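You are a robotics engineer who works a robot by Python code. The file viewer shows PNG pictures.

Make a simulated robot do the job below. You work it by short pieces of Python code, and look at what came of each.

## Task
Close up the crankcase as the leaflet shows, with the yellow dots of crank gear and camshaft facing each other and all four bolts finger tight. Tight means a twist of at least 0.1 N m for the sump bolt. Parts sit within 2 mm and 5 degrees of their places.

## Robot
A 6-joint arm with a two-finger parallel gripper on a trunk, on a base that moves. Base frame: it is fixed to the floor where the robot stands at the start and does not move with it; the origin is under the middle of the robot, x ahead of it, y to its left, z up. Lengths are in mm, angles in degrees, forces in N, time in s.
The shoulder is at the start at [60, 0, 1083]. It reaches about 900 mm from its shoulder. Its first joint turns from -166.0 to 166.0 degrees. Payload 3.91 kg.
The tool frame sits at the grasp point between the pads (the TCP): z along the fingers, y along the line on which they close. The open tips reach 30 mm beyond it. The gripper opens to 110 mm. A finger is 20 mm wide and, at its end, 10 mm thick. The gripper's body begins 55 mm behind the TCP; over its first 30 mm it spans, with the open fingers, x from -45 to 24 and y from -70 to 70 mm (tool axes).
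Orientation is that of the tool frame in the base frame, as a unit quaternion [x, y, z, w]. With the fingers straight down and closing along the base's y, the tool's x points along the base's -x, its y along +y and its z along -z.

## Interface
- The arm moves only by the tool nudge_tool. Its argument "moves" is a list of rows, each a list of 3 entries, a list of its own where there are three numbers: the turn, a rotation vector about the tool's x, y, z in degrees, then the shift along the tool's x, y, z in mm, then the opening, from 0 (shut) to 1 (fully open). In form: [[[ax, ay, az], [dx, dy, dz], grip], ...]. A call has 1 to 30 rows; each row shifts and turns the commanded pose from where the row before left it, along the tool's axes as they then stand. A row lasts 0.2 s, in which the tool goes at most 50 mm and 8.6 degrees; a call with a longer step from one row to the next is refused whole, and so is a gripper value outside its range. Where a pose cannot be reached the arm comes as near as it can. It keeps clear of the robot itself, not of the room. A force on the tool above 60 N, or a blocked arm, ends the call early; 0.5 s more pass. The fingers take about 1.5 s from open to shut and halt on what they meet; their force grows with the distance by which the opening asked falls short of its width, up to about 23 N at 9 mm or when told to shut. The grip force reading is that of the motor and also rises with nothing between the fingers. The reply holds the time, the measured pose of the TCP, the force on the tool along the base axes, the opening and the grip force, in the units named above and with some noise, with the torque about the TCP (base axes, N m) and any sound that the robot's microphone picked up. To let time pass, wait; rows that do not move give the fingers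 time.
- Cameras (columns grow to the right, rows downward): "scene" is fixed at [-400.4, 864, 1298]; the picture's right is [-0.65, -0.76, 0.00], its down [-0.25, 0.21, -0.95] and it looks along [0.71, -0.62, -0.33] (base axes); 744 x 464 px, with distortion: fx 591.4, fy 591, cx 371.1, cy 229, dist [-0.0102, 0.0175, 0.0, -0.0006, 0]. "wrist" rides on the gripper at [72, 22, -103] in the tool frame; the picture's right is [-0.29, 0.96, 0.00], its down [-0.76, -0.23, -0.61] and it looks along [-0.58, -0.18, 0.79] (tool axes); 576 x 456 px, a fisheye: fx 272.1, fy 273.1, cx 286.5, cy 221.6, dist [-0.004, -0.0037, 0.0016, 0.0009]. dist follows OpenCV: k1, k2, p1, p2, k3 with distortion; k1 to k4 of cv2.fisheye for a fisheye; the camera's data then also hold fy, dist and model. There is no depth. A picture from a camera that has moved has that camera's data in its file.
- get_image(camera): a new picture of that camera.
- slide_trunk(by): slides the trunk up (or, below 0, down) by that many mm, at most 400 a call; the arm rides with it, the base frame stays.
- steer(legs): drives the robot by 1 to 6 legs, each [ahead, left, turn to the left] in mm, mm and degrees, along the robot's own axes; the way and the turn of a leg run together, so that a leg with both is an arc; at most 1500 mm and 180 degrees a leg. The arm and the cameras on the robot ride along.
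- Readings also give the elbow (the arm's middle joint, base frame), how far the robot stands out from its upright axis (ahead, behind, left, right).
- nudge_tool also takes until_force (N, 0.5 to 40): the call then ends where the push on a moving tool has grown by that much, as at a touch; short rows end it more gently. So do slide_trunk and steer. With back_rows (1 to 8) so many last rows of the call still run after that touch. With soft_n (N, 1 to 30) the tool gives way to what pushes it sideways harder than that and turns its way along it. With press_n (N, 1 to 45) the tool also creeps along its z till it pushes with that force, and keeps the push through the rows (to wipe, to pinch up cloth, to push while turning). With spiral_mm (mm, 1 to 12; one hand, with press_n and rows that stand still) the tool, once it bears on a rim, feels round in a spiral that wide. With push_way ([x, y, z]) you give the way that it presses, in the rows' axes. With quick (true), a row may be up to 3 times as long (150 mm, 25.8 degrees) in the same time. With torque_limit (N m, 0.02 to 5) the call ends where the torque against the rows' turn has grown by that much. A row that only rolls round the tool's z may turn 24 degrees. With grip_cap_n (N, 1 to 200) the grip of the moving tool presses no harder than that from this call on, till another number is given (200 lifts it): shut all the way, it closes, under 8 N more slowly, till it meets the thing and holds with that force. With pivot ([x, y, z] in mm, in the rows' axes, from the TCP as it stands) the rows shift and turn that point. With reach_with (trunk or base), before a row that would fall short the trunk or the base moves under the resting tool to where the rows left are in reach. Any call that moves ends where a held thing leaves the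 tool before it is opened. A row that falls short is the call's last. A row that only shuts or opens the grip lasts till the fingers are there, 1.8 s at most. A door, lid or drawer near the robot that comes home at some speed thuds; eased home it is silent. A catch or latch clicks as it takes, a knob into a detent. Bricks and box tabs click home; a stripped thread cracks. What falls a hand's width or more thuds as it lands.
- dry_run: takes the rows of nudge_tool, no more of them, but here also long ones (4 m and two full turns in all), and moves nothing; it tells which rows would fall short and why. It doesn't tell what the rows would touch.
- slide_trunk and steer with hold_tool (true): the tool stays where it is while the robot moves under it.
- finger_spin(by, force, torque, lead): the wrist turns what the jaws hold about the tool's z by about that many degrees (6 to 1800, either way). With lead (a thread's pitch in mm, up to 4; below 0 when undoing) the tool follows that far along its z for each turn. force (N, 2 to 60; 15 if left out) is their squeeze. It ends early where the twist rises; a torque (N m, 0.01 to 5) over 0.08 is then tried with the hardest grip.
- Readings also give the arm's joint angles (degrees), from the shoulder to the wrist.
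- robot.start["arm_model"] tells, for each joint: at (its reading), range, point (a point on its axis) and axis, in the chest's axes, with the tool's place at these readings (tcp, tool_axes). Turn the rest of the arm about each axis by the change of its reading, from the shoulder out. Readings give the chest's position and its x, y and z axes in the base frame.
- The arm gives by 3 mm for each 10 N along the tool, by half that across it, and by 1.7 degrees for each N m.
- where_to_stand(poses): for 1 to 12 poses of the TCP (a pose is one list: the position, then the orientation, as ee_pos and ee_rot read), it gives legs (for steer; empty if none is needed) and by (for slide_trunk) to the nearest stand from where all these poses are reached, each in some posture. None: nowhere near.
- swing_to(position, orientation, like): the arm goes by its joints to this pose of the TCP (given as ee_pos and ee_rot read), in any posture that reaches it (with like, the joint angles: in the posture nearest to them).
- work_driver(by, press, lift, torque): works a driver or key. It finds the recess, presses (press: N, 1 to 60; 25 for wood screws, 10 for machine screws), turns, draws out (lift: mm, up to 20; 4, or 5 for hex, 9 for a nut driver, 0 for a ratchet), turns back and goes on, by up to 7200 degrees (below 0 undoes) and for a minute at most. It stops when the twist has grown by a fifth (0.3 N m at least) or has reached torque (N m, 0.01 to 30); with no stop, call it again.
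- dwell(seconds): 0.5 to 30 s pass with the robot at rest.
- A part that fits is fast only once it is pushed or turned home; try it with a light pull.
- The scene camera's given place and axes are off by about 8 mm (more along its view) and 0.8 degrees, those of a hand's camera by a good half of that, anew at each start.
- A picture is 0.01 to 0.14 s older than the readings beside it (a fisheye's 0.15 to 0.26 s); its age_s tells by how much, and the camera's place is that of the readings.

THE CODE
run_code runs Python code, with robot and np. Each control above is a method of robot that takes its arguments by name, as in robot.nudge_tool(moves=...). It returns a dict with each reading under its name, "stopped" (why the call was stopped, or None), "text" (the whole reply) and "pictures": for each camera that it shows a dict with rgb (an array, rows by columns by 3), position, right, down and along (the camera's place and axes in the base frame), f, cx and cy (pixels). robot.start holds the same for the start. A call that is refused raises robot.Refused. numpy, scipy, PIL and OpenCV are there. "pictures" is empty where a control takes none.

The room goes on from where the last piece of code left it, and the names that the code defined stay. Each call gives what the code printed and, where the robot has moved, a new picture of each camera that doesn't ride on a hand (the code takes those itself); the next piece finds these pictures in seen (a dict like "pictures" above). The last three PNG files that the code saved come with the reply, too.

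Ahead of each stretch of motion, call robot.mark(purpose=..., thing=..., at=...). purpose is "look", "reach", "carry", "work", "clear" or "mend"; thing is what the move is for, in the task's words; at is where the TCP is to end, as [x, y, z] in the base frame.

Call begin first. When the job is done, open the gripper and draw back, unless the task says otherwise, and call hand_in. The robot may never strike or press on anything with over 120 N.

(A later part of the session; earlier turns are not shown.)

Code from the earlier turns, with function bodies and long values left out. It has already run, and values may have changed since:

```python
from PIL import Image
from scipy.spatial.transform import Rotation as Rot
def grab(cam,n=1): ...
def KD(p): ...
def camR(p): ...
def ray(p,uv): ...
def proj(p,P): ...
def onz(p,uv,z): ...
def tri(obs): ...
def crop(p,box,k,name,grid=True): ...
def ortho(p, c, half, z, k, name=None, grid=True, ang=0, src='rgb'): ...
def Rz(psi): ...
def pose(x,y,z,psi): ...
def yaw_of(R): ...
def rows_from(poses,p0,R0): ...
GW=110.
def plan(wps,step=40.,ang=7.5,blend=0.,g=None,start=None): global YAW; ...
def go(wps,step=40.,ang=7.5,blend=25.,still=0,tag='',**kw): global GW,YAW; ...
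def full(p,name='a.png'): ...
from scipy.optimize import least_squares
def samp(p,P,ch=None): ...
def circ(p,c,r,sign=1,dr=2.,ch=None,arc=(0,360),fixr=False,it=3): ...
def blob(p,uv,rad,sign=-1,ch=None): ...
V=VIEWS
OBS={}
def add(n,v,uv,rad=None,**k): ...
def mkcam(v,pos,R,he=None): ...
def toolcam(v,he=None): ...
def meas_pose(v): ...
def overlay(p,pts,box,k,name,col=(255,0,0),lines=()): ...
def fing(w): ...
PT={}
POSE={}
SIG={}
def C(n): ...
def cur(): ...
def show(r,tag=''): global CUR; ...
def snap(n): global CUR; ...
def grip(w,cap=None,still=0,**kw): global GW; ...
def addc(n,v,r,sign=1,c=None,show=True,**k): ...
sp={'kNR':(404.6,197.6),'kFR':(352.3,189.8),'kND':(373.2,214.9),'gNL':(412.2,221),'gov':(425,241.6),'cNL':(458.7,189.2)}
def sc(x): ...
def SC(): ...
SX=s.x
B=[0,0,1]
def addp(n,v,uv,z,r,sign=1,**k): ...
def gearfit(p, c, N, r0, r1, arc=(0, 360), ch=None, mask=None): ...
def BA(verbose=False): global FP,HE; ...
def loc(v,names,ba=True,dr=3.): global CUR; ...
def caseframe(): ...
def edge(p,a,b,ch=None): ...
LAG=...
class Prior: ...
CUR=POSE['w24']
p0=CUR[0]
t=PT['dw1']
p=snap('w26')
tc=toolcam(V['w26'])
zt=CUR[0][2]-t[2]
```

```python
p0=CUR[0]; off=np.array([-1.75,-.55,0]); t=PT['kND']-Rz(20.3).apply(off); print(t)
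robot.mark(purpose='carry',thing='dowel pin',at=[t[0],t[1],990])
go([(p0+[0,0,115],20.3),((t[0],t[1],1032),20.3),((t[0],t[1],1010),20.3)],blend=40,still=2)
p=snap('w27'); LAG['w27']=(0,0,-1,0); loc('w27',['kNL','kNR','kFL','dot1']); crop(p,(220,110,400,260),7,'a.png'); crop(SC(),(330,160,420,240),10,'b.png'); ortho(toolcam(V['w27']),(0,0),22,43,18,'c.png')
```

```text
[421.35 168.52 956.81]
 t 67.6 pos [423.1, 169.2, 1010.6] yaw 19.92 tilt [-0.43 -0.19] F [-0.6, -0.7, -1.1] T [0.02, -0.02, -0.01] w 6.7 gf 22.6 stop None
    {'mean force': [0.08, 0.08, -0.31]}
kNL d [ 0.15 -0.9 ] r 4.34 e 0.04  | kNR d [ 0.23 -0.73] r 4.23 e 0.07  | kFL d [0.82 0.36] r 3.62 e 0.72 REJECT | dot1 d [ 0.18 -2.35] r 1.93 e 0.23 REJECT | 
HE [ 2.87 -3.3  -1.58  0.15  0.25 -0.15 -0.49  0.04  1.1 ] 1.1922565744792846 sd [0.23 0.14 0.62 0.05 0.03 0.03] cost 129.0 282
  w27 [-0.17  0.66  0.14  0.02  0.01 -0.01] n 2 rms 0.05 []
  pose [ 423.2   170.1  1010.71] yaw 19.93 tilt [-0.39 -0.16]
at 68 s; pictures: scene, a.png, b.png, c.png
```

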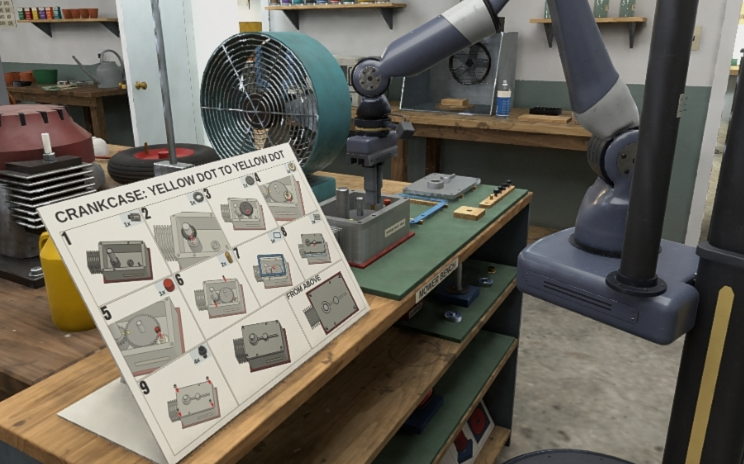

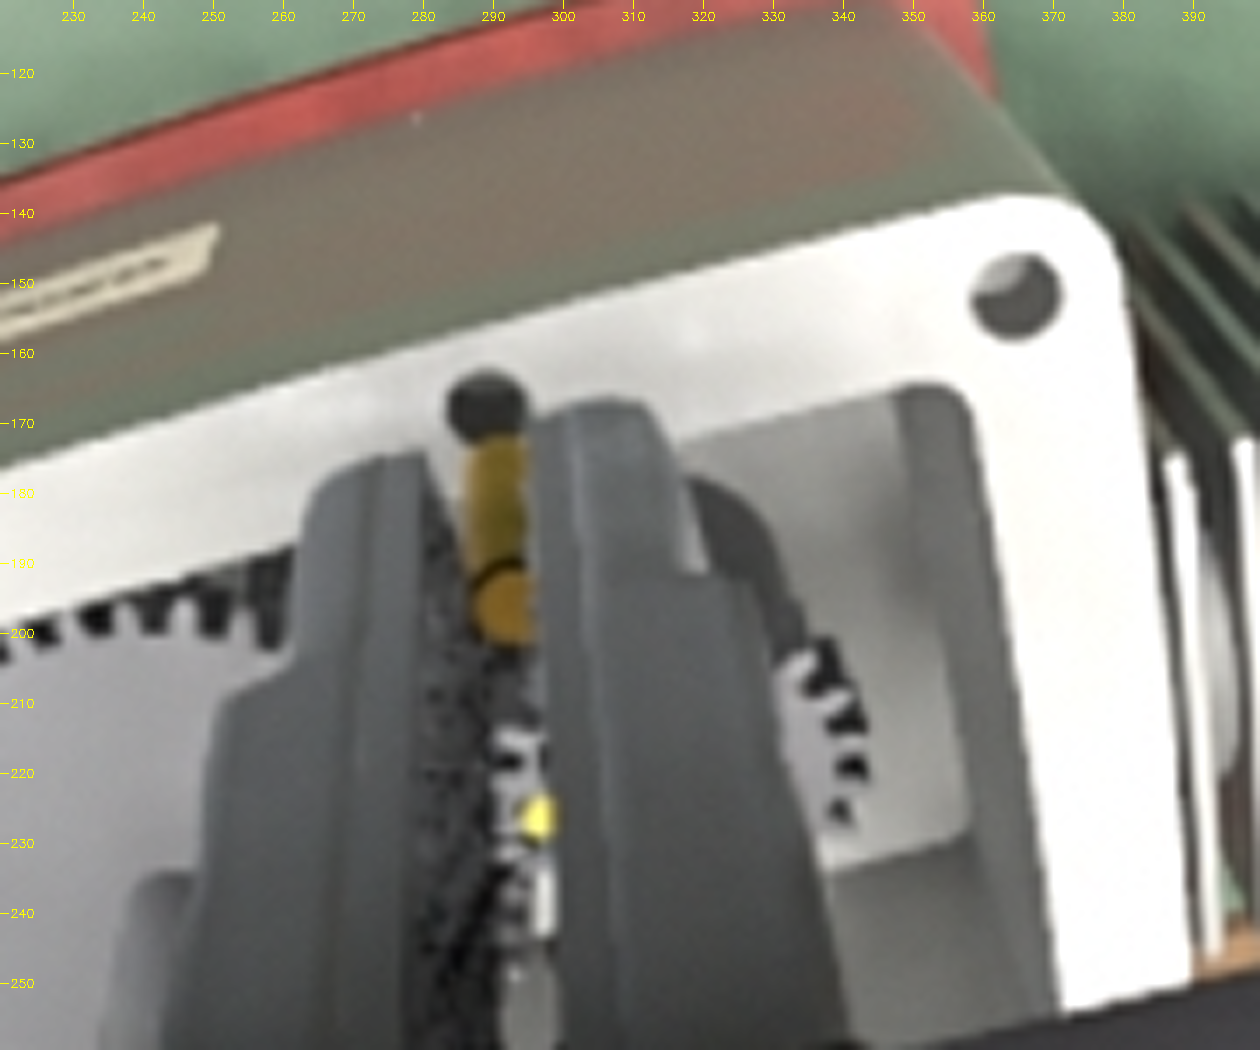

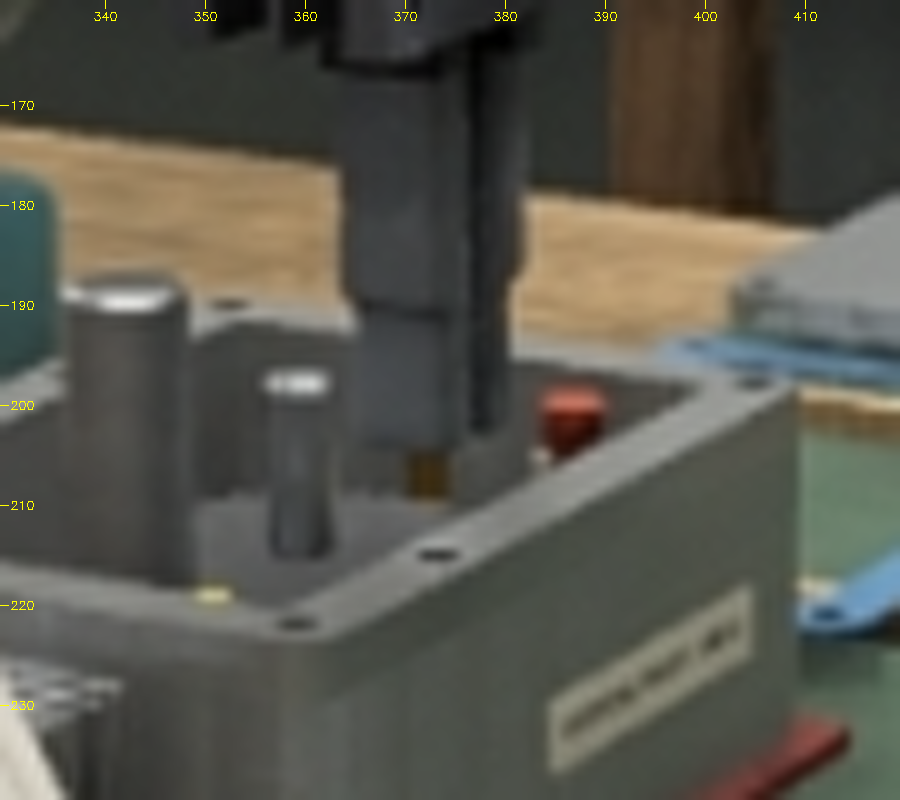

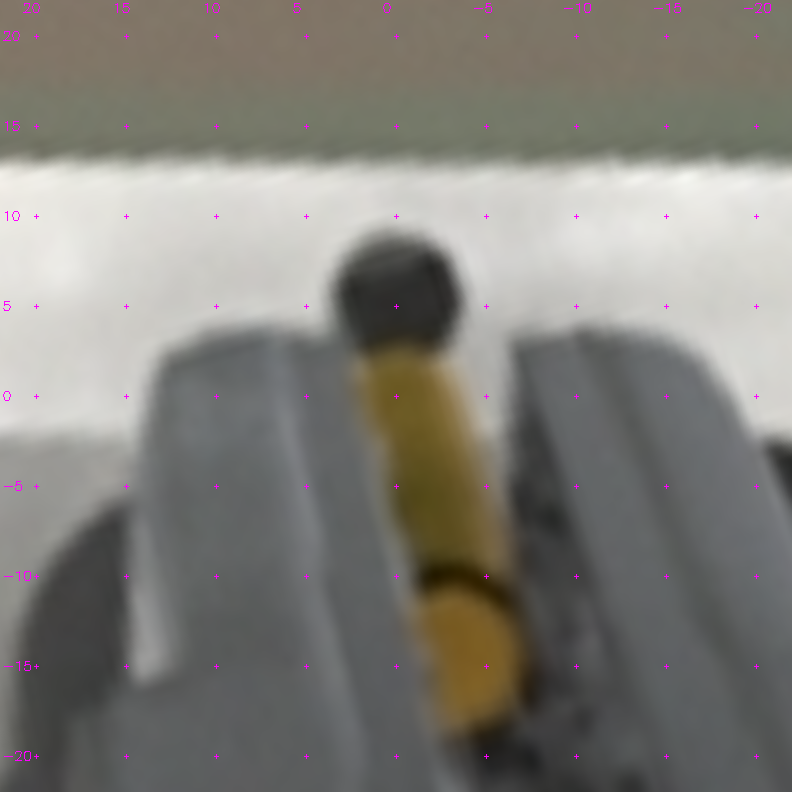

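```python
def ring(c,r,n=40,ax=None):
    a=np.linspace(0,2*np.pi,n); return np.array(c,float)+np.c_[r*np.cos(a),r*np.sin(a),0*a]
L=[ring((-1.75,-.55,22.8),3.15),ring((-1.75,-.55,42.3),3.65)]
ims=[overlay(toolcam(V[v]),[],(272,155,312,215),14,None,lines=l) for v,l in (('w26',[]),('w27',[]),('w27',L))]
Image.fromarray(np.hstack(ims)).save('a.png')
P,R=POSE['w27']
overlay(SC(),[P+R.apply([-1.75,-.55,z]) for z in (31,40,45)]+[PT['kND']],(355,190,395,225),22,'b.png')
```

```text
at 68 s; pictures: a.png, b.png
```

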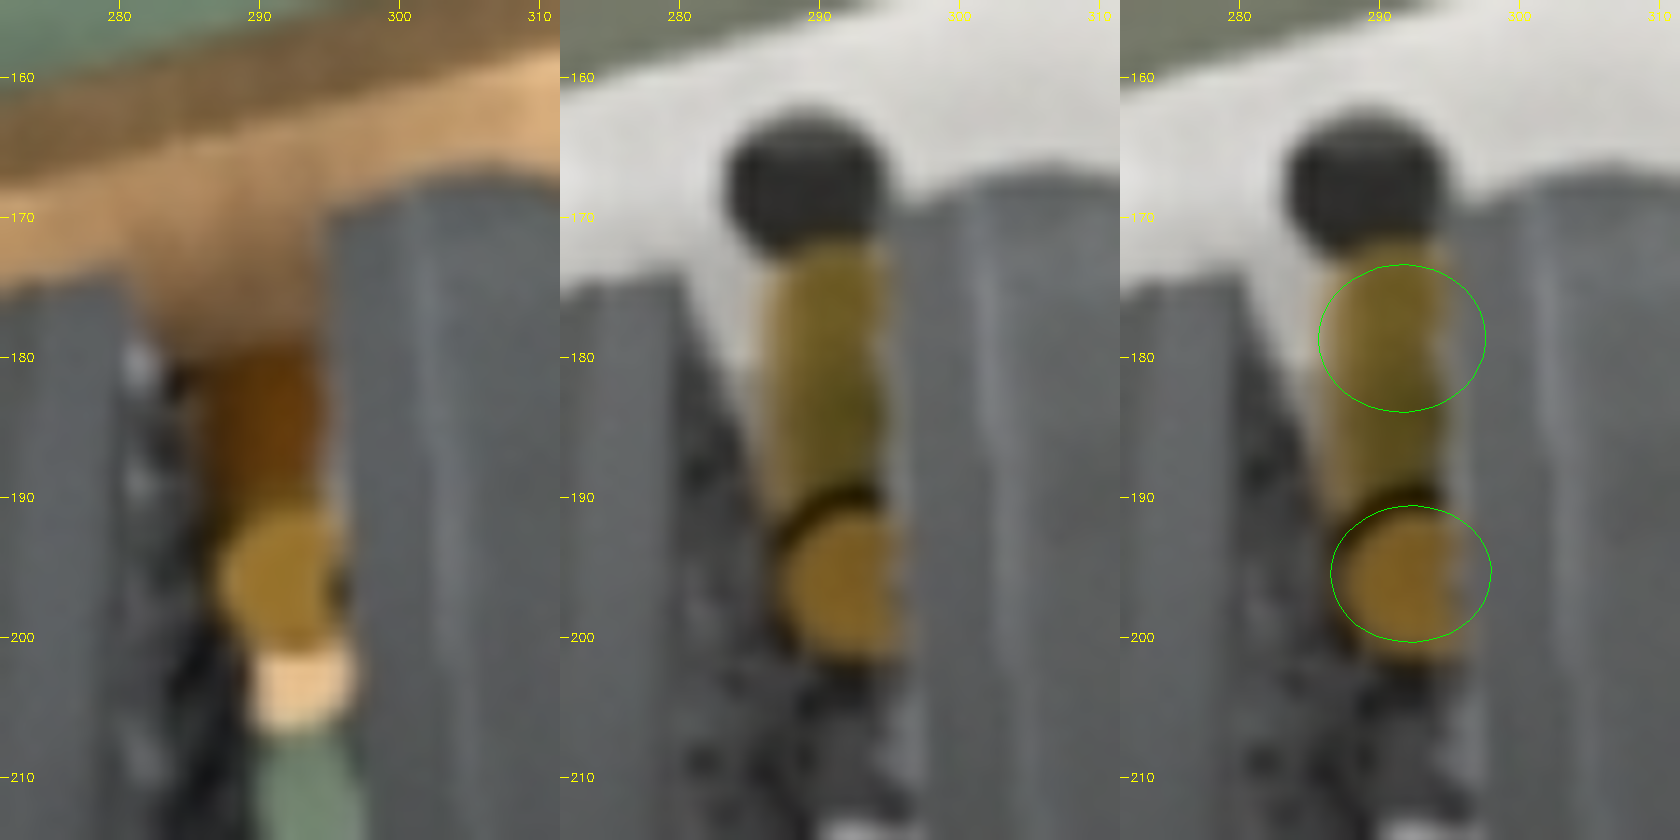

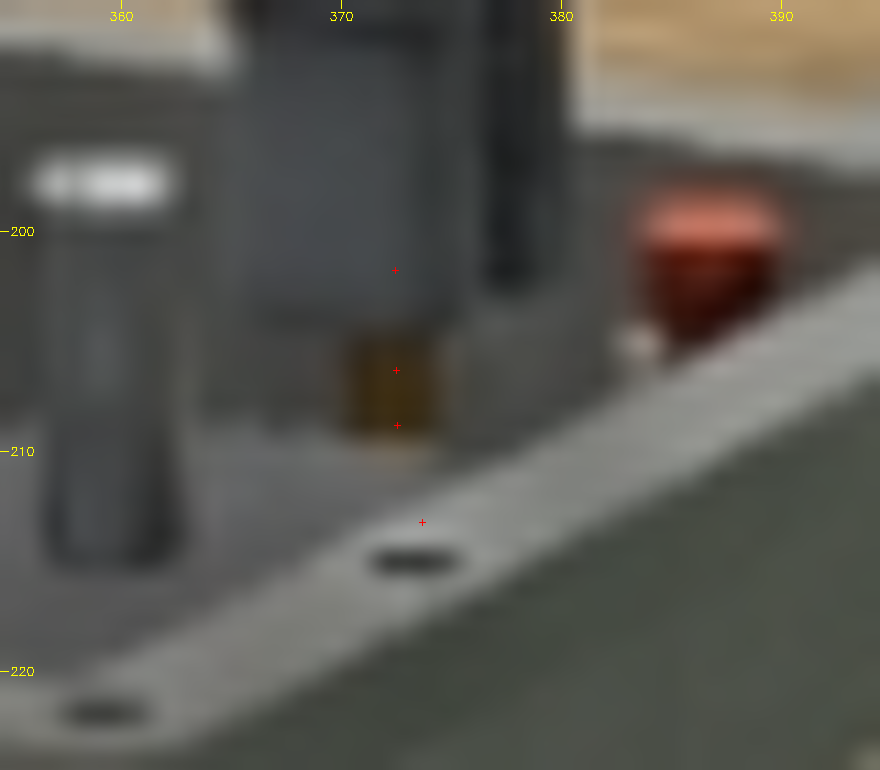

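```python
def rescene():
    global SX
    s=least_squares(lambda x:np.r_[x[:3]/8,x[3:]/.8,((proj(sc(x),[PT[k] for k in sp])-list(sp.values()))/.3).ravel()],np.zeros(6)); SX=s.x
rescene()
addc('kND','w27',3.9,arc=(90,300),fixr=True); BA(); CUR=POSE['w27']
off=np.array([-1.4,-.5,0]); t=PT['kND']-Rz(20.1).apply(off); print(t)
go([((t[0],t[1],1003.5),20.1)],step=5,still=2)
p=snap('w28'); loc('w28',['kNL','kNR']); print('tip err',CUR[0]+CUR[1].apply(off+[0,0,44])-PT['kND']); crop(p,(260,145,330,215),12,'a.png')
```

```text
kND w27 [423.21 168.53 956.84] d [ 0.01 -0.01] r 3.90 e 0.07
HE [ 2.87 -3.3  -1.58  0.15  0.25 -0.15 -0.49  0.04  1.1 ] 1.1919560748835771 sd [0.23 0.14 0.62 0.05 0.03 0.03] cost 129.0 284
  w27 [-0.18  0.67  0.14  0.02  0.01 -0.01] n 3 rms 0.04 []
  pose [ 423.2   170.1  1010.71] yaw 19.93 tilt [-0.39 -0.16]
[421.72 168.52 956.84]
 t 68.5 pos [422.5, 167.3, 1004.2] yaw 20.28 tilt [-0.29  0.3 ] F [0.8, -0.6, -0.1] T [-0.01, -0.01, -0.02] w 6.7 gf 22.6 stop None
    {'mean force': [-0.12, -0.27, -0.48]}
kNL d [-1.15 -0.5 ] r 4.35 e 0.05  | kNR d [-1.56 -0.79] r 4.22 e 0.08  | 
HE [ 2.85 -3.33 -1.49  0.15  0.27 -0.16 -0.48  0.04  1.09] 1.134438137540979 sd [0.23 0.14 0.62 0.05 0.03 0.03] cost 137.1 288
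  w28 [ 1.1   0.56 -0.04 -0.01 -0.02  0.07] n 2 rms 0.15 []
  pose [ 422.93  166.66 1004.19] yaw 20.41 tilt [-0.17  0.2 ]
tip err [ 1.16 -1.68  3.44]
at 69 s; pictures: scene, a.png
```

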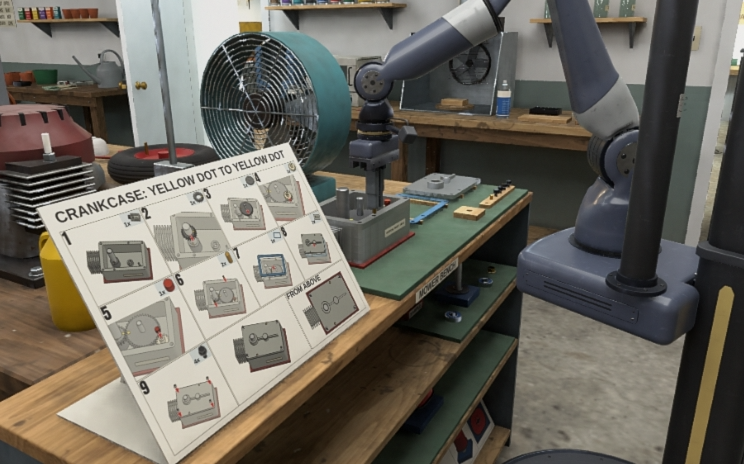

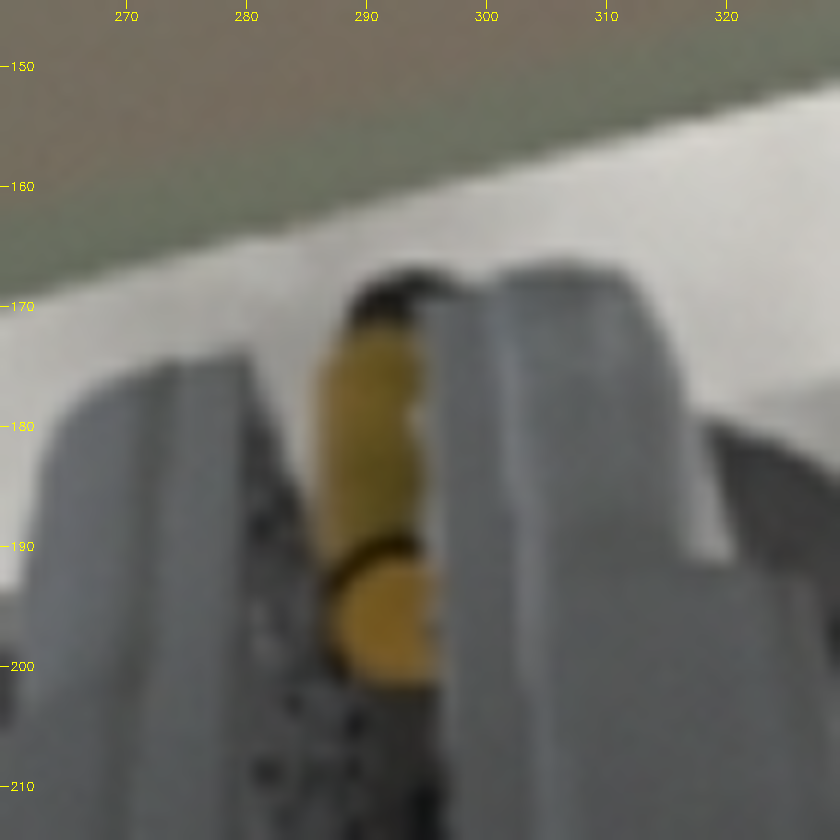

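```python
def shift(ds,step=3.,still=0,g=None,blend=.3,**kw):
    P,R=cur(); w=[]; 
    for d in ds: P=P+np.array(d,float); w.append((P,R) if g is None else (P,R,g))
    return go(w,step=step,blend=blend,still=still,**kw)
def rowsW(ds,g=None):
    R=cur()[1]; return [[[0,0,0],[float(a) for a in R.inv().apply(d)],(GW if g is None else g)/110] for d in ds]
def down(first,depth,step=2.5,**kw):
    n=int(np.ceil(depth/step))
    return show(robot.nudge_tool(moves=rowsW([first]+[(0,0,-depth/n)]*n),**kw))
r=down((-1.1,1.55,-1),17,until_force=5)
p=snap('w29'); loc('w29',['kNL','kNR']); print('tip err',CUR[0]+CUR[1].apply(off+[0,0,44])-PT['kND']); crop(p,(260,145,330,215),12,'a.png')
```

```text
t 70.8 pos [420.3, 168.1, 987.8] yaw 20.51 tilt [0.07 0.25] F [0.1, -0.2, -0.1] T [0.02, -0.03, 0.02] w 6.7 gf 22.5 stop stopped in row 8: the force on the tool changed by as much as was asked; the commanded pose now lies on the row's line, as far along as the tool got
    {'stopped in row 8': "the force on the tool changed by as much as was asked; the commanded pose now lies on the row's line, as far along as the tool got"}
kNL d [-1.05 -0.32] r 4.37 e 0.05  | kNR d [-1.34  0.14] r 4.24 e 0.06  | 
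HE [ 2.84 -3.34 -1.44  0.15  0.27 -0.17 -0.48  0.04  1.09] 1.1026079207174273 sd [0.23 0.14 0.62 0.05 0.03 0.03] cost 140.0 292
  w29 [ 0.78  0.17  0.33 -0.01 -0.01  0.02] n 2 rms 0.05 []
  pose [421.51 168.   988.04] yaw 20.46 tilt [0.13 0.19]
tip err [  0.02  -0.34 -12.59]
at 71 s; pictures: scene, a.png
```

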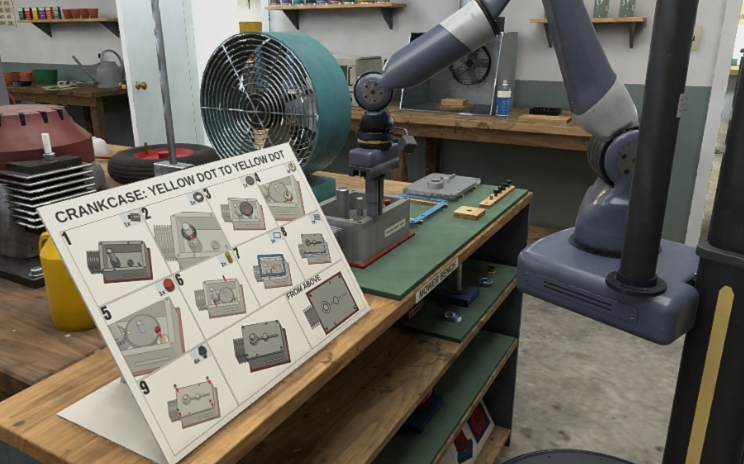

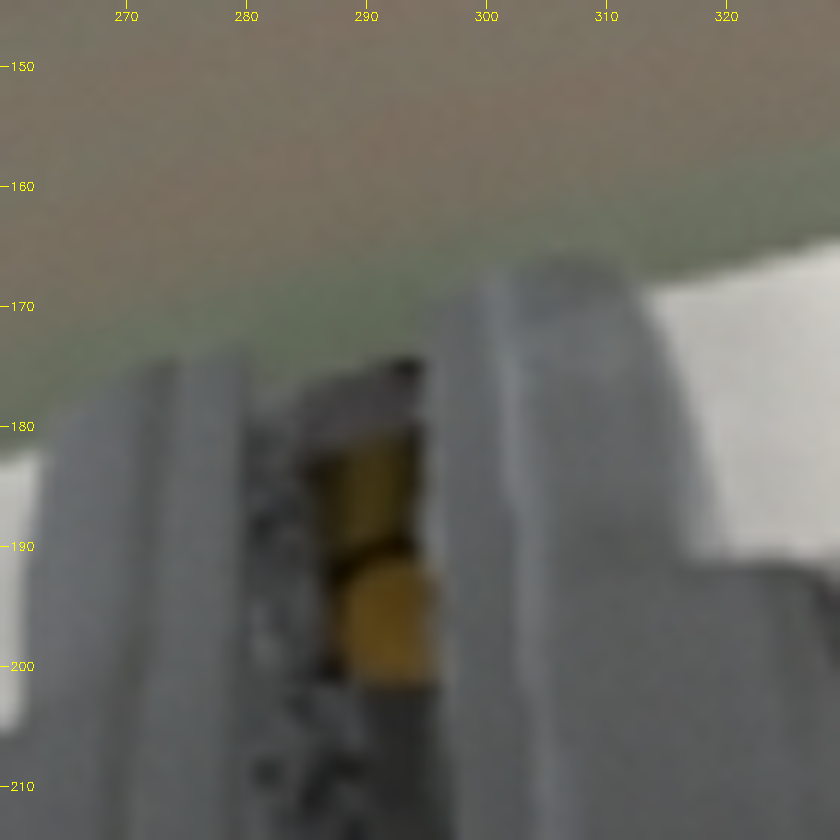

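```python
robot.mark(purpose='clear',thing='dowel pin',at=[421.5,168,1015])
grip(18); CUR=POSE['w29']; p0=CUR[0]
t=PT['dw2']
robot.mark(purpose='reach',thing='dowel pin',at=[t[0],t[1],916])
go([(p0+[0,0,36],20.3),((t[0],t[1],1000),20.3),((t[0],t[1]+.4,932),20.3)],blend=20,still=2)
p=snap('w30'); LAG['w30']=(0,0,-1,0); loc('w30',['gNL','gND']); ortho(C('w30'),(515,-304),20,t[2],15,'a.png')
ims=[ortho(C(v),PT[k][:2],8,PT[k][2],25) for v,k in (('w9','kFD'),('w8','kFD'),('w14','kND'))]; Image.fromarray(np.hstack(ims)).save('b.png')
print(t,[C(v)['position']-PT[k] for v,k in (('w9','kFD'),('w8','kFD'),('w14','kND'))])
overlay(SC(),[PT['kND']+[0,0,z] for z in (0,8)],(355,190,395,225),22,'c.png')
```

```text
grip t 71.5 pos [419.1, 168.7, 986.5] yaw 20.51 tilt [-0.02  0.11] F [0.5, -0.6, 0.7] T [0.02, 0.01, 0.02] w 17.7 gf 0.0 stop None
    {'mean force': [0.56, 0.17, -0.84]}
 t 75.9 pos [512.3, -303.9, 930.7] yaw 20.51 tilt [-0.04  0.23] F [-0.5, -0.4, 0.8] T [0.01, -0.04, -0.02] w 17.7 gf 0.0 stop None
    {'mean force': [0.09, -0.14, 0.2]}
gNL d [-0.54  0.51] r 4.26 e 0.14  | gND d [-0.38  0.08] r 4.16 e 0.08  | 
HE [ 2.83 -3.33 -1.43  0.15  0.27 -0.17 -0.48  0.04  1.09] 1.0997029558478377 sd [0.23 0.14 0.62 0.05 0.03 0.03] cost 141.8 296
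  w30 [ 0.29 -0.07 -0.01 -0.01 -0.   -0.03] n 2 rms 0.11 []
  pose [ 512.46 -304.26  930.72] yaw 20.45 tilt [0.01 0.23]
[ 515.38 -304.54  892.18] [array([-51.01, -12.6 ,  96.7 ]), array([-51.19, -11.63, 187.35]), array([ 23.05,   9.29, 115.43])]
at 76 s; pictures: scene, a.png, b.png, c.png
```

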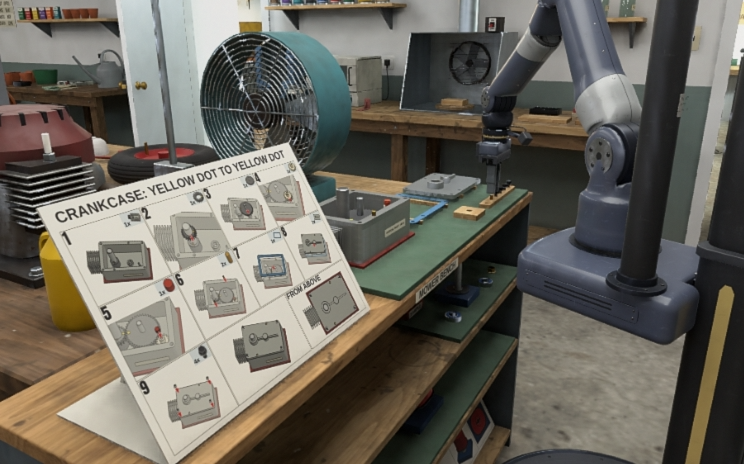

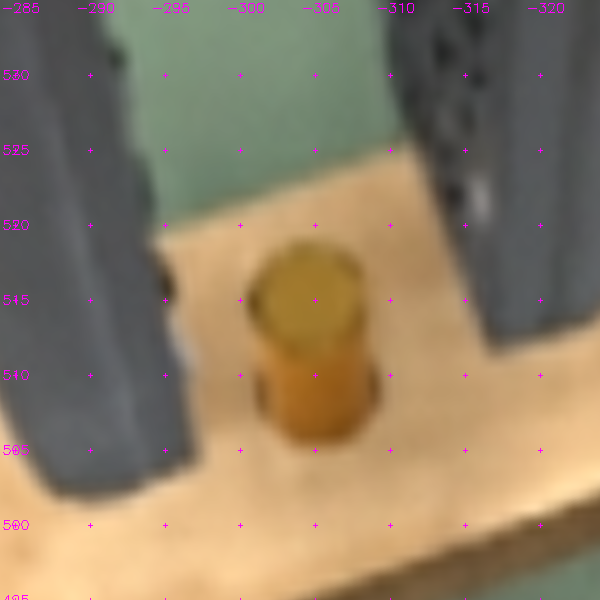

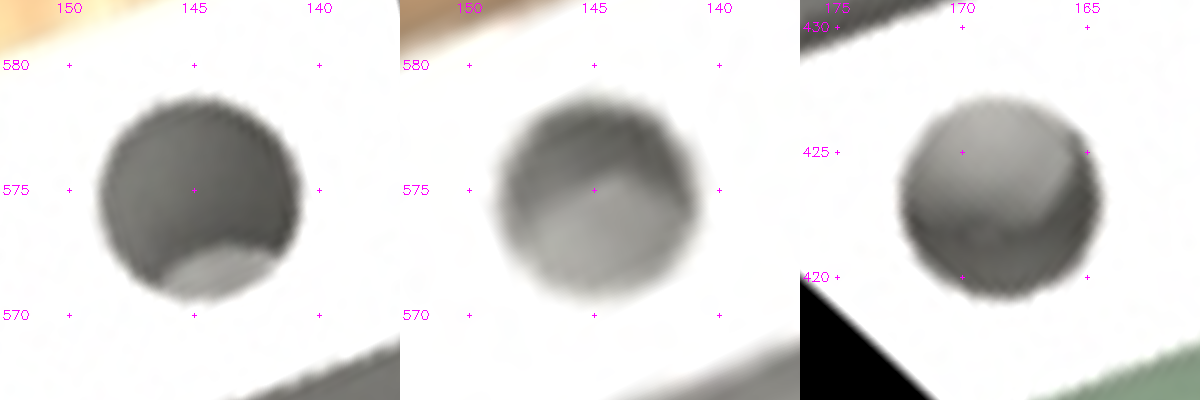

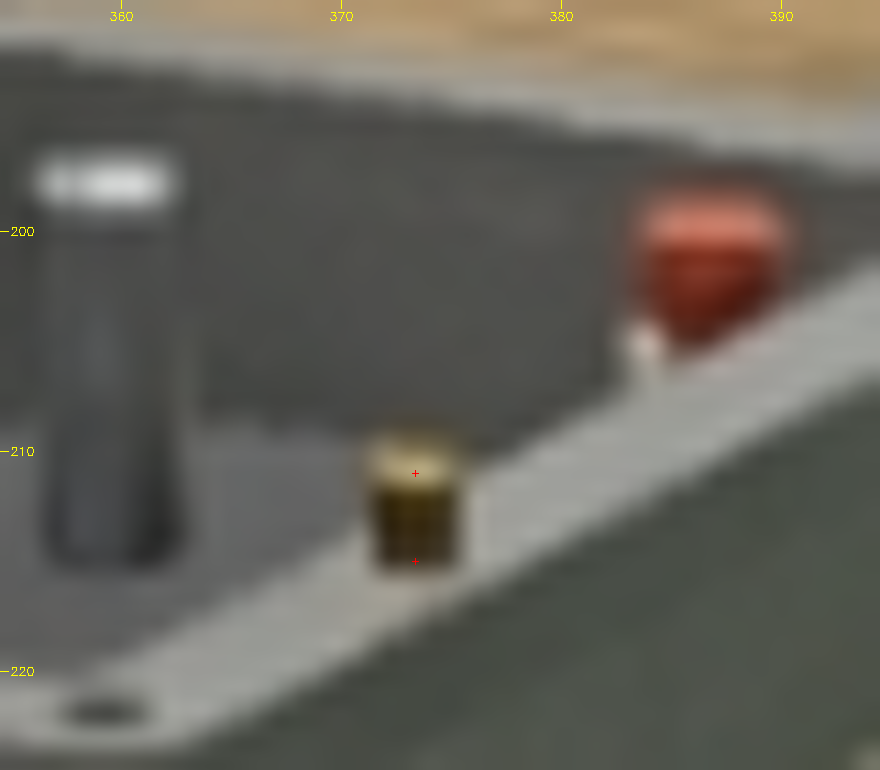

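```python
t=np.array([515.2,-304.4,892.2]); R=CUR[1]
go([((t[0],t[1]+.4,916.8),R)],step=10)
grip(0,still=1)
p=snap('w31'); loc('w31',['gNL','gND']); p0=CUR[0]; off=CUR[1].inv().apply(t-p0); print(off); zt=off[2]
off=np.array([off[0],-.5,0]); t=PT['kFD']-Rz(20.3).apply(off); print(t)
robot.mark(purpose='carry',thing='dowel pin',at=[t[0],t[1],990])
go([(p0+[0,0,20],CUR[1]),(p0+[0,0,115],20.3),((t[0],t[1],1032),20.3),((t[0],t[1],1008),20.3)],blend=40,still=2)
p=snap('w32'); LAG['w32']=(0,0,-1,0); loc('w32',['kFR','kNR','kFL','dot1']); full(p,'b.png')
L=[ring(off+[0,0,zt],3.15),ring(off+[0,0,zt+21],3.65)]
ims=[overlay(toolcam(V[v]),[],(272,155,312,215),14,None,lines=l) for v,l in (('w31',[]),('w32',[]),('w32',L))]
Image.fromarray(np.hstack(ims)).save('a.png')
```

```text
t 76.7 pos [517.0, -303.6, 919.7] yaw 20.51 tilt [-0.04  0.23] F [0.4, 0.7, -0.4] T [-0.02, 0.04, 0.01] w 17.7 gf 0.1 stop None
grip t 77.7 pos [516.1, -303.8, 918.9] yaw 20.04 tilt [0.07 0.25] F [-0.9, -0.5, -0.4] T [-0.02, 0.02, 0.0] w 6.8 gf 23.0 stop None
    {'mean force': [-0.12, -0.08, -0.09]}
gNL d [0.45 2.5 ] r 4.10 e 0.12  | gND d [0.55 2.19] r 4.10 e 0.16  | 
HE [ 2.82 -3.32 -1.41  0.14  0.26 -0.17 -0.48  0.04  1.08] 1.089413266315326 sd [0.23 0.13 0.62 0.05 0.03 0.03] cost 144.4 300
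  w31 [ 0.03 -0.34 -0.61 -0.05  0.   -0.  ] n 2 rms 0.05 []
  pose [ 516.1  -304.08  917.96] yaw 20.00 tilt [0.08 0.18]
[ 1.02 -0.05 25.75]
[575.39 145.6  956.65]
 t 82.1 pos [573.3, 145.3, 1007.6] yaw 20.62 tilt [-0.07 -0.25] F [0.3, -0.4, -0.9] T [-0.01, 0.01, 0.01] w 6.8 gf 23.1 stop None
    {'mean force': [0.1, 0.09, -0.36]}
kFR d [-0.88 -1.66] r 4.32 e 0.05  | kNR d [-0.98 -1.52] r 4.38 e 0.05  | kFL d [-1.51 -1.22] r 4.32 e 0.07  | dot1 d [-1.37 -1.44] r 2.91 e 0.04  | 
HE [ 2.72 -3.32 -1.29  0.15  0.26 -0.17 -0.5   0.03  1.07] 0.9991320406674689 sd [0.22 0.13 0.62 0.05 0.03 0.03] cost 159.5 308
  w32 [ 1.08  1.18 -0.19  0.02 -0.   -0.08] n 4 rms 0.14 []
  pose [ 574.    145.69 1007.16] yaw 20.47 tilt [-0.06 -0.28]
at 82 s; pictures: scene, b.png, a.png
```

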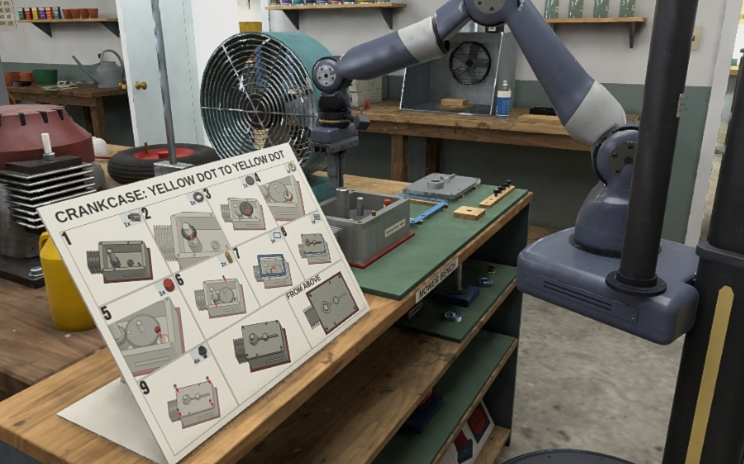

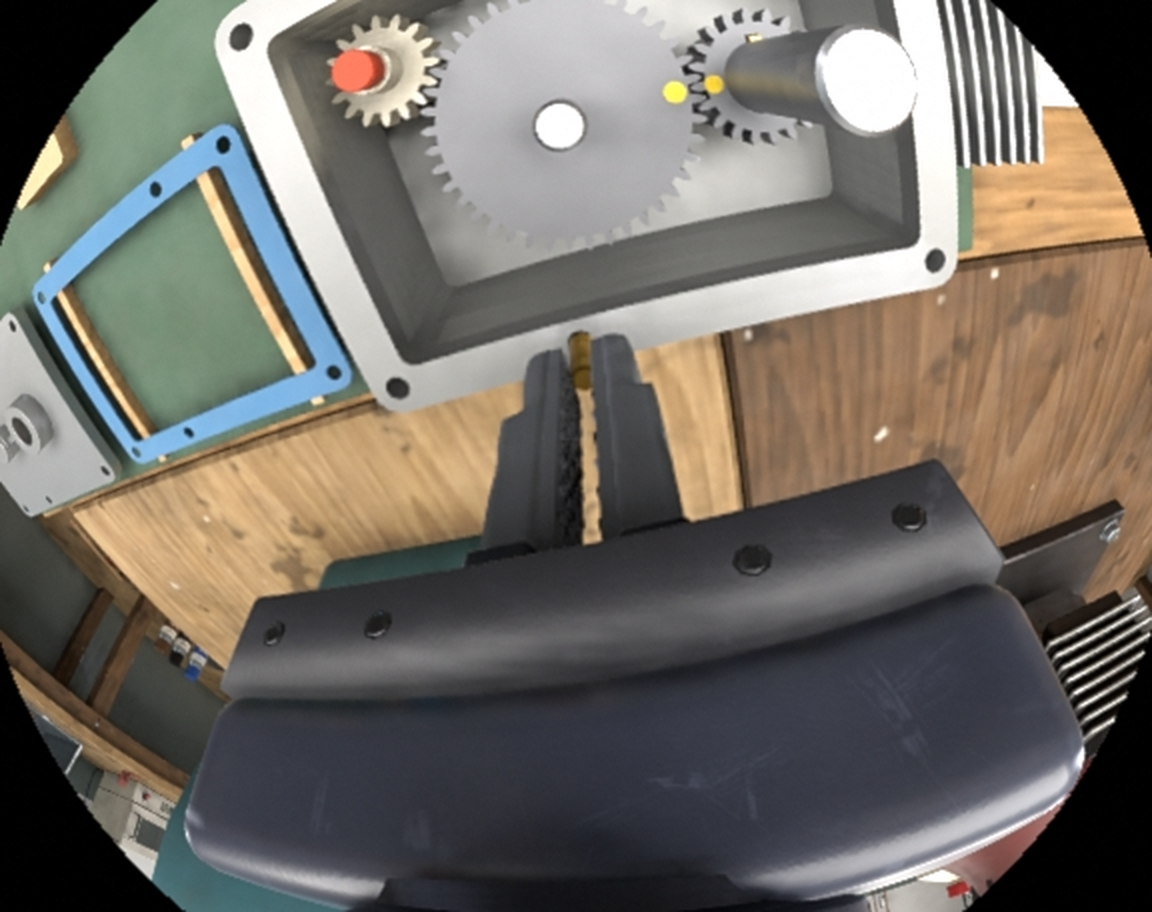

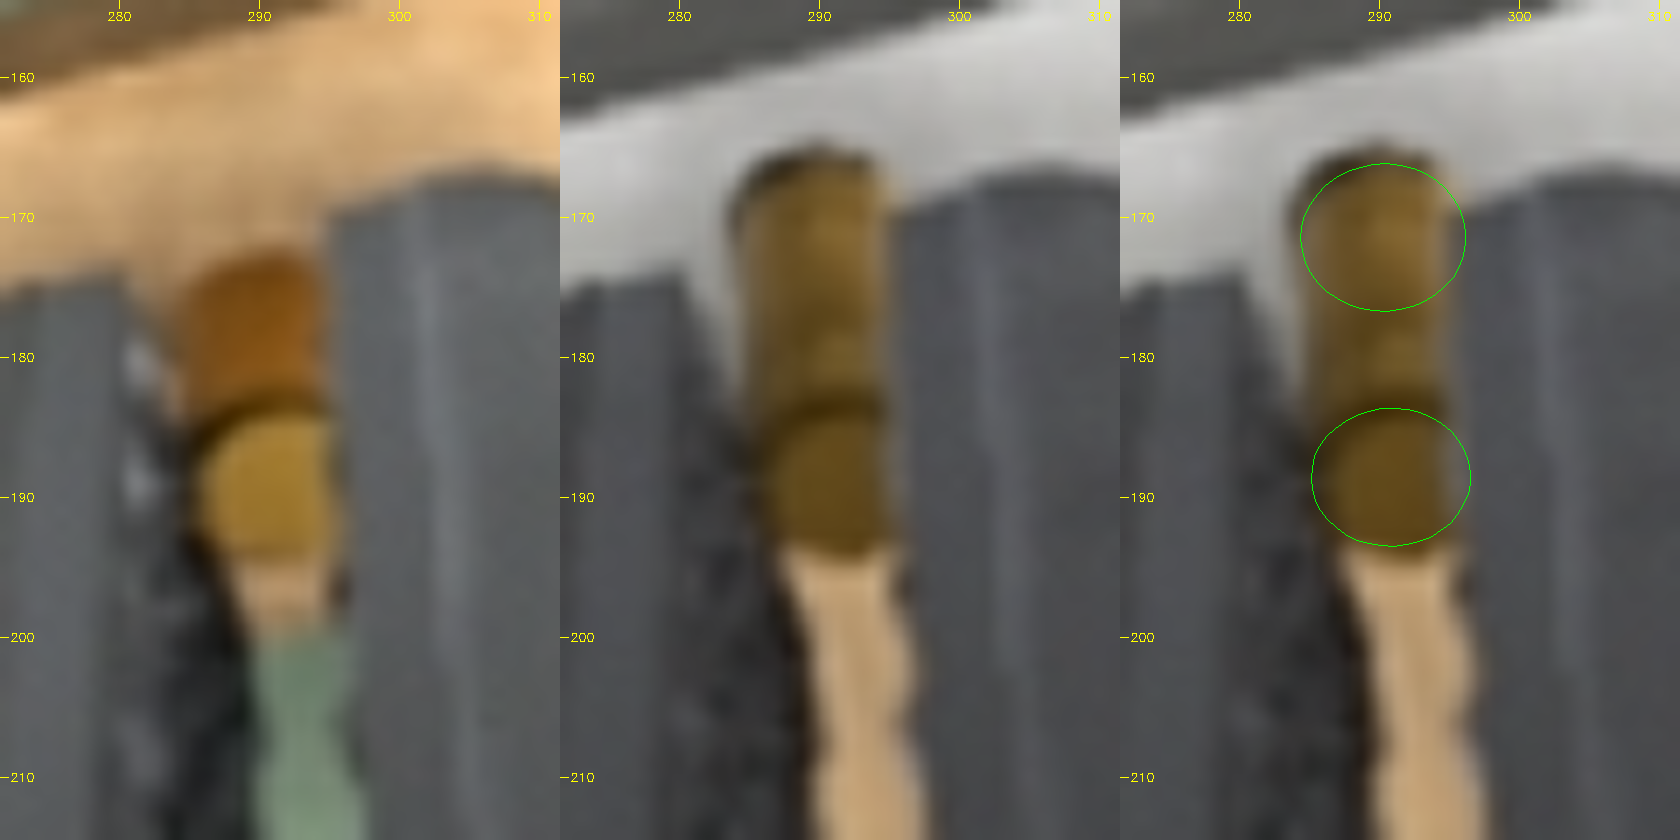

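```python
off=np.array([.9,-.5,46.7]); e=CUR[0]+CUR[1].apply(off)-PT['kFD']; print(e)
r=down((-e[0],-e[1],-1),19,until_force=5)
p=snap('w33'); loc('w33',['kFR','kNR','kFL','dot1']); print('tip err',CUR[0]+CUR[1].apply(off)-PT['kFD']); crop(p,(260,145,330,215),12,'a.png')
```

```text
[-1.2  -0.04  3.85]
 t 84.6 pos [574.8, 145.5, 992.0] yaw 20.62 tilt [ 0.04 -0.23] F [0.5, -0.6, -0.4] T [-0.02, 0.01, 0.03] w 6.7 gf 23.0 stop stopped in row 9: the force on the tool changed by as much as was asked; the commanded pose now lies on the row's line, as far along as the tool got
    {'stopped in row 9': "the force on the tool changed by as much as was asked; the commanded pose now lies on the row's line, as far along as the tool got"}
kFR d [0.2  0.56] r 4.35 e 0.05  | kNR d [0.31 0.59] r 4.40 e 0.04  | kFL d [-0.23  0.52] r 4.35 e 0.04  | dot1 d [-0.02  0.46] r 2.93 e 0.01  | 
HE [ 2.71 -3.32 -1.29  0.15  0.26 -0.18 -0.5   0.03  1.07] 0.9953296023135664 sd [0.22 0.13 0.61 0.04 0.03 0.03] cost 163.4 316
  w33 [-0.04 -0.54  0.03 -0.01  0.02 -0.07] n 4 rms 0.11 []
  pose [575.36 144.88 991.25] yaw 20.47 tilt [ 0.02 -0.2 ]
tip err [  0.25  -0.83 -12.02]
at 85 s; pictures: scene, a.png
```

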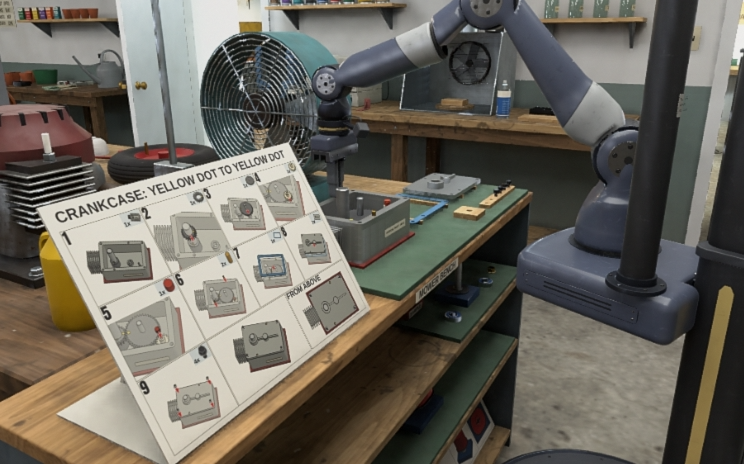

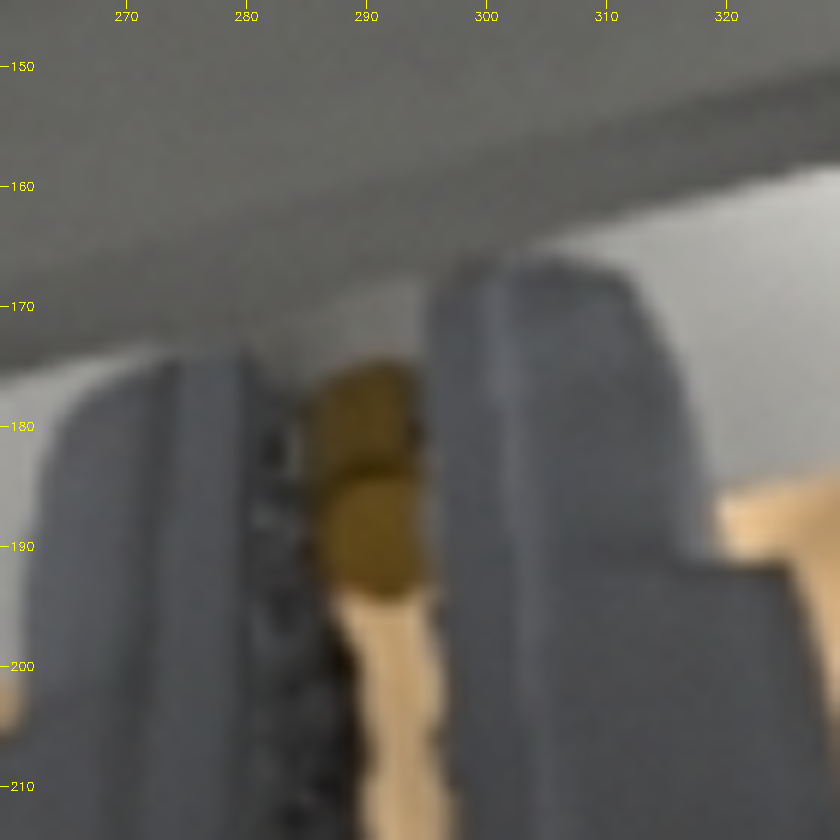

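```python
def frame(pre):
    M={'NR':(95,-65),'FR':(95,65),'NL':(-95,-65),'FL':(-95,65),'ND':(-45,-67),'FD':(30,67)}
    ks=[k for k in M if pre+k in PT]; A=np.array([M[k] for k in ks],float); Bp=np.array([PT[pre+k] for k in ks])
    a=(A-A.mean(0))@[1,1j]; b=(Bp[:,:2]-Bp[:,:2].mean(0))@[1,1j]; q=(b*a.conj()).sum(); q/=abs(q); c=Bp[:,:2].mean(0)@[1,1j]-q*(A.mean(0)@[1,1j])
    return np.array([c.real,c.imag,Bp[:,2].mean()]),np.array([q.real,q.imag,0]),np.array([-q.imag,q.real,0]),np.degrees(np.angle(q)),np.abs(b-q*a)
gc,gU,gV,ga,e=frame('g'); print(gc,ga,e); print(frame('k')); print(frame('c'))
for v in ('w2','w17'):
    print('gasket edges',-52-12*edge(C(v),gc-52*gV,gc-64*gV,B),-69-12*edge(C(v),gc-69*gV,gc-81*gV,B))
robot.mark(purpose='clear',thing='dowel pin',at=[575,145,1015])
grip(18); CUR=POSE['w33']; p0=CUR[0]
t=gc-67*gV
robot.mark(purpose='reach',thing='gasket',at=[t[0],t[1],909])
go([(p0+[0,0,34],20.3,20),((t[0],t[1],1005),ga+8,30),((t[0],t[1],930),ga,30)],blend=20,still=2)
p=snap('w34'); LAG['w34']=(0,0,-1,0); loc('w34',['gNL','gND','gFL','gFD']); full(p)
```

```text
[605.5  -88.91 882.79] -69.72317236992119 [0.19 0.24 0.15 0.05 0.17 0.25]
(array([501.4 , 149.56, 956.56]), array([ 0.35, -0.94,  0.  ]), array([0.94, 0.35, 0.  ]), np.float64(-69.69894855270412), array([0.13, 0.15, 0.19, 0.03, 0.17, 0.2 ]))
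(array([ 685.58, -304.03,  890.83]), array([ 0.35, -0.94,  0.  ]), array([0.94, 0.35, 0.  ]), np.float64(-69.67962518470284), array([0.19, 0.16, 0.03]))
gasket edges -58.3 -74.88
gasket edges -58.84 -74.94
grip t 85.2 pos [574.3, 145.2, 992.0] yaw 20.62 tilt [-0.07 -0.25] F [0.2, 0.2, 0.2] T [0.0, -0.02, -0.01] w 18.4 gf 0.0 stop None
    {'mean force': [0.2, -0.07, 0.2]}
 t 89.4 pos [542.0, -111.7, 930.0] yaw -69.54 tilt [-0.06  0.32] F [0.4, 1.0, -0.3] T [-0.01, 0.01, 0.02] w 30.4 gf 0.0 stop None
    {'mean force': [-0.35, -0.05, -0.18]}
gNL d [-0.05  0.34] r 4.41 e 0.04  | gND d [-0.09  0.36] r 4.31 e 0.08  | gFL d [-0.4  -6.69] r 3.09 e 0.34 REJECT | gFD d [0.57 0.59] r 4.20 e 0.08  | 
HE [ 2.68 -3.32 -1.22  0.15  0.26 -0.18 -0.5   0.03  1.06] 0.9526843010629128 sd [0.21 0.13 0.6  0.04 0.03 0.03] cost 166.9 322
  w34 [ 0.01 -0.32 -0.3  -0.    0.02 -0.04] n 3 rms 0.11 []
  pose [ 542.02 -112.67  929.62] yaw -69.64 tilt [-0.07  0.25]
at 89 s; pictures: scene, a.png
```

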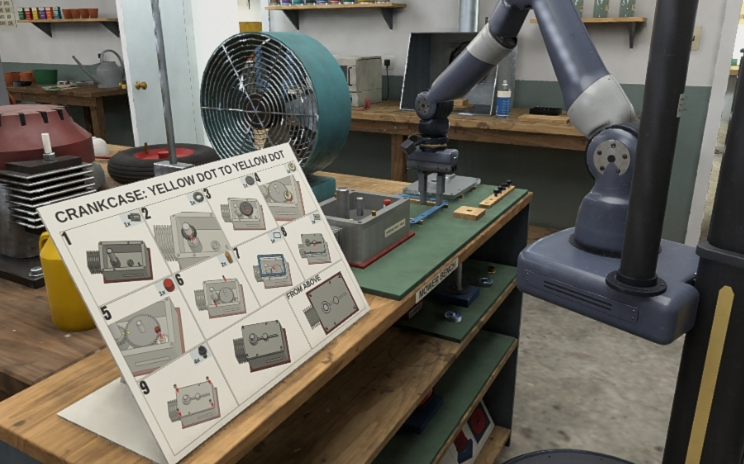

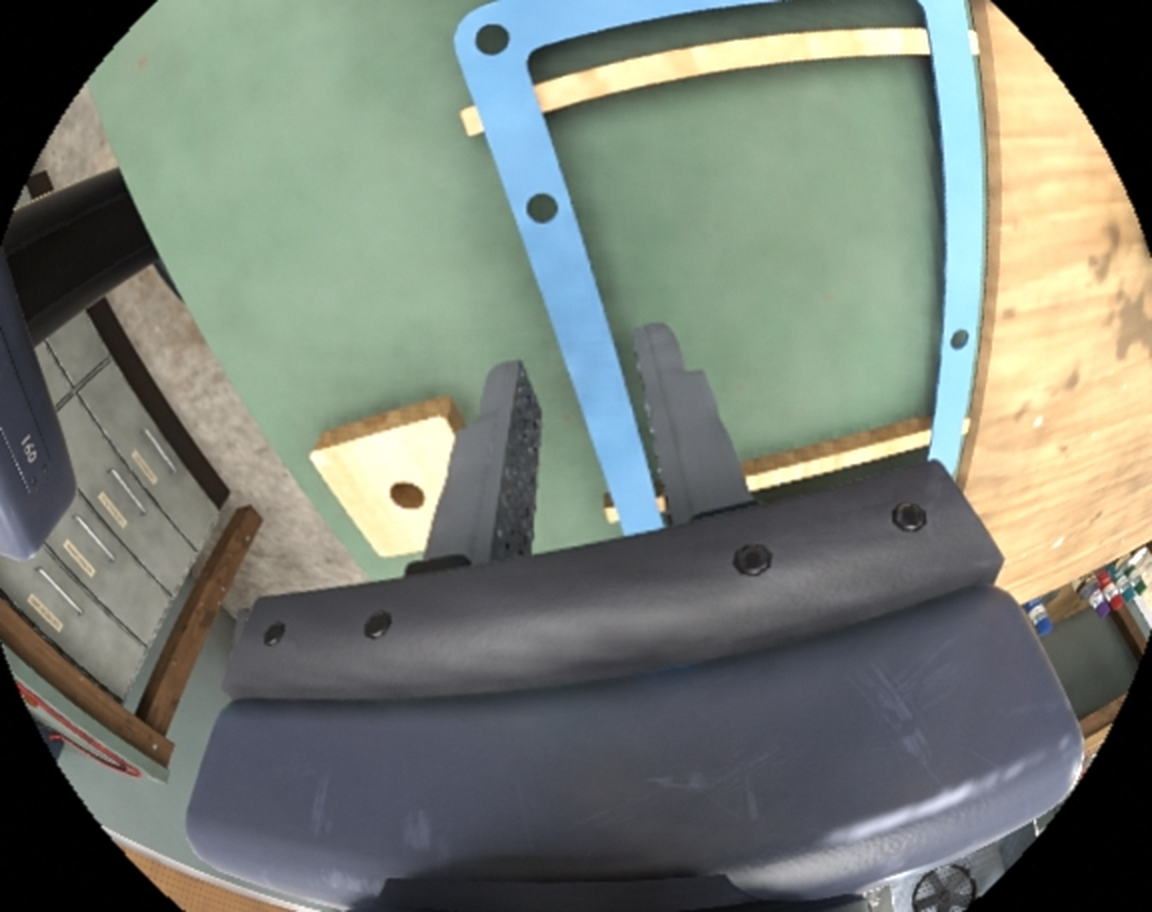

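```python
gc,gU,gV,ga,e=frame('g'); t=gc-66.6*gV
go([((t[0],t[1],909.5),CUR[1],26)],step=11)
grip(0,cap=15,still=1)
p=snap('w35'); print(CUR[0])
def inhand(v,guess,ks=('NL','ND','FD','FL','FR','NR'),ch=B,r=4.25):
    M={'NR':(95,-65),'FR':(95,65),'NL':(-95,-65),'FL':(-95,65),'ND':(-45,-67),'FD':(30,67)}
    tc=toolcam(V[v]); out={}
    for k in ks:
        c=guess[0]+guess[1].apply([*M[k],0]); c2,r2,e=circ(tc,c,r,1,ch=ch,dr=3,fixr=True); c2,r2,e=circ(tc,c2,r,1,ch=ch,dr=1.2)
        ok=e<.2 and abs(r2-r)<.45; print(k,c2,'d',c2[:2]-c[:2],'r %.2f e %.2f'%(r2,e),ok)
        if ok: out[k]=proj(tc,c2)[0]
    return out
G0=(CUR[1].inv().apply(gc-CUR[0]),CUR[1].inv()*Rot.from_euler('z',ga,degrees=True))
h35=inhand('w35',G0); full(p)
```

```text
t 90.2 pos [544.1, -110.4, 910.4] yaw -69.54 tilt [-0.12  0.22] F [0.2, -0.3, -0.1] T [-0.01, 0.02, -0.02] w 25.5 gf 0.1 stop None
grip t 91.3 pos [543.9, -110.9, 910.6] yaw -69.64 tilt [-0.35  0.1 ] F [0.1, 0.5, -0.3] T [0.03, 0.03, -0.01] w 15.2 gf 12.6 stop None
    {'mean force': [0.17, -0.29, -0.01]}
[ 544.17 -111.51  910.66]
NL [94.66  2.18 28.2 ] d [-0.24  1.36] r 4.42 e 0.04 True
ND [44.76  0.09 28.07] d [-0.14  1.37] r 4.32 e 0.04 True
FD [-30.27 133.97  27.01] d [0.07 1.39] r 4.19 e 0.07 True
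FL [ 89.93 132.58  27.37] d [-4.74  1.77] r 4.27 e 0.32 False
FR [-92.55 131.33  26.85] d [2.78 0.86] r 4.26 e 0.40 False
NR [-95.56  -0.4   27.68] d [-0.45 -0.87] r 3.68 e 0.33 False
at 91 s; pictures: scene, a.png
```

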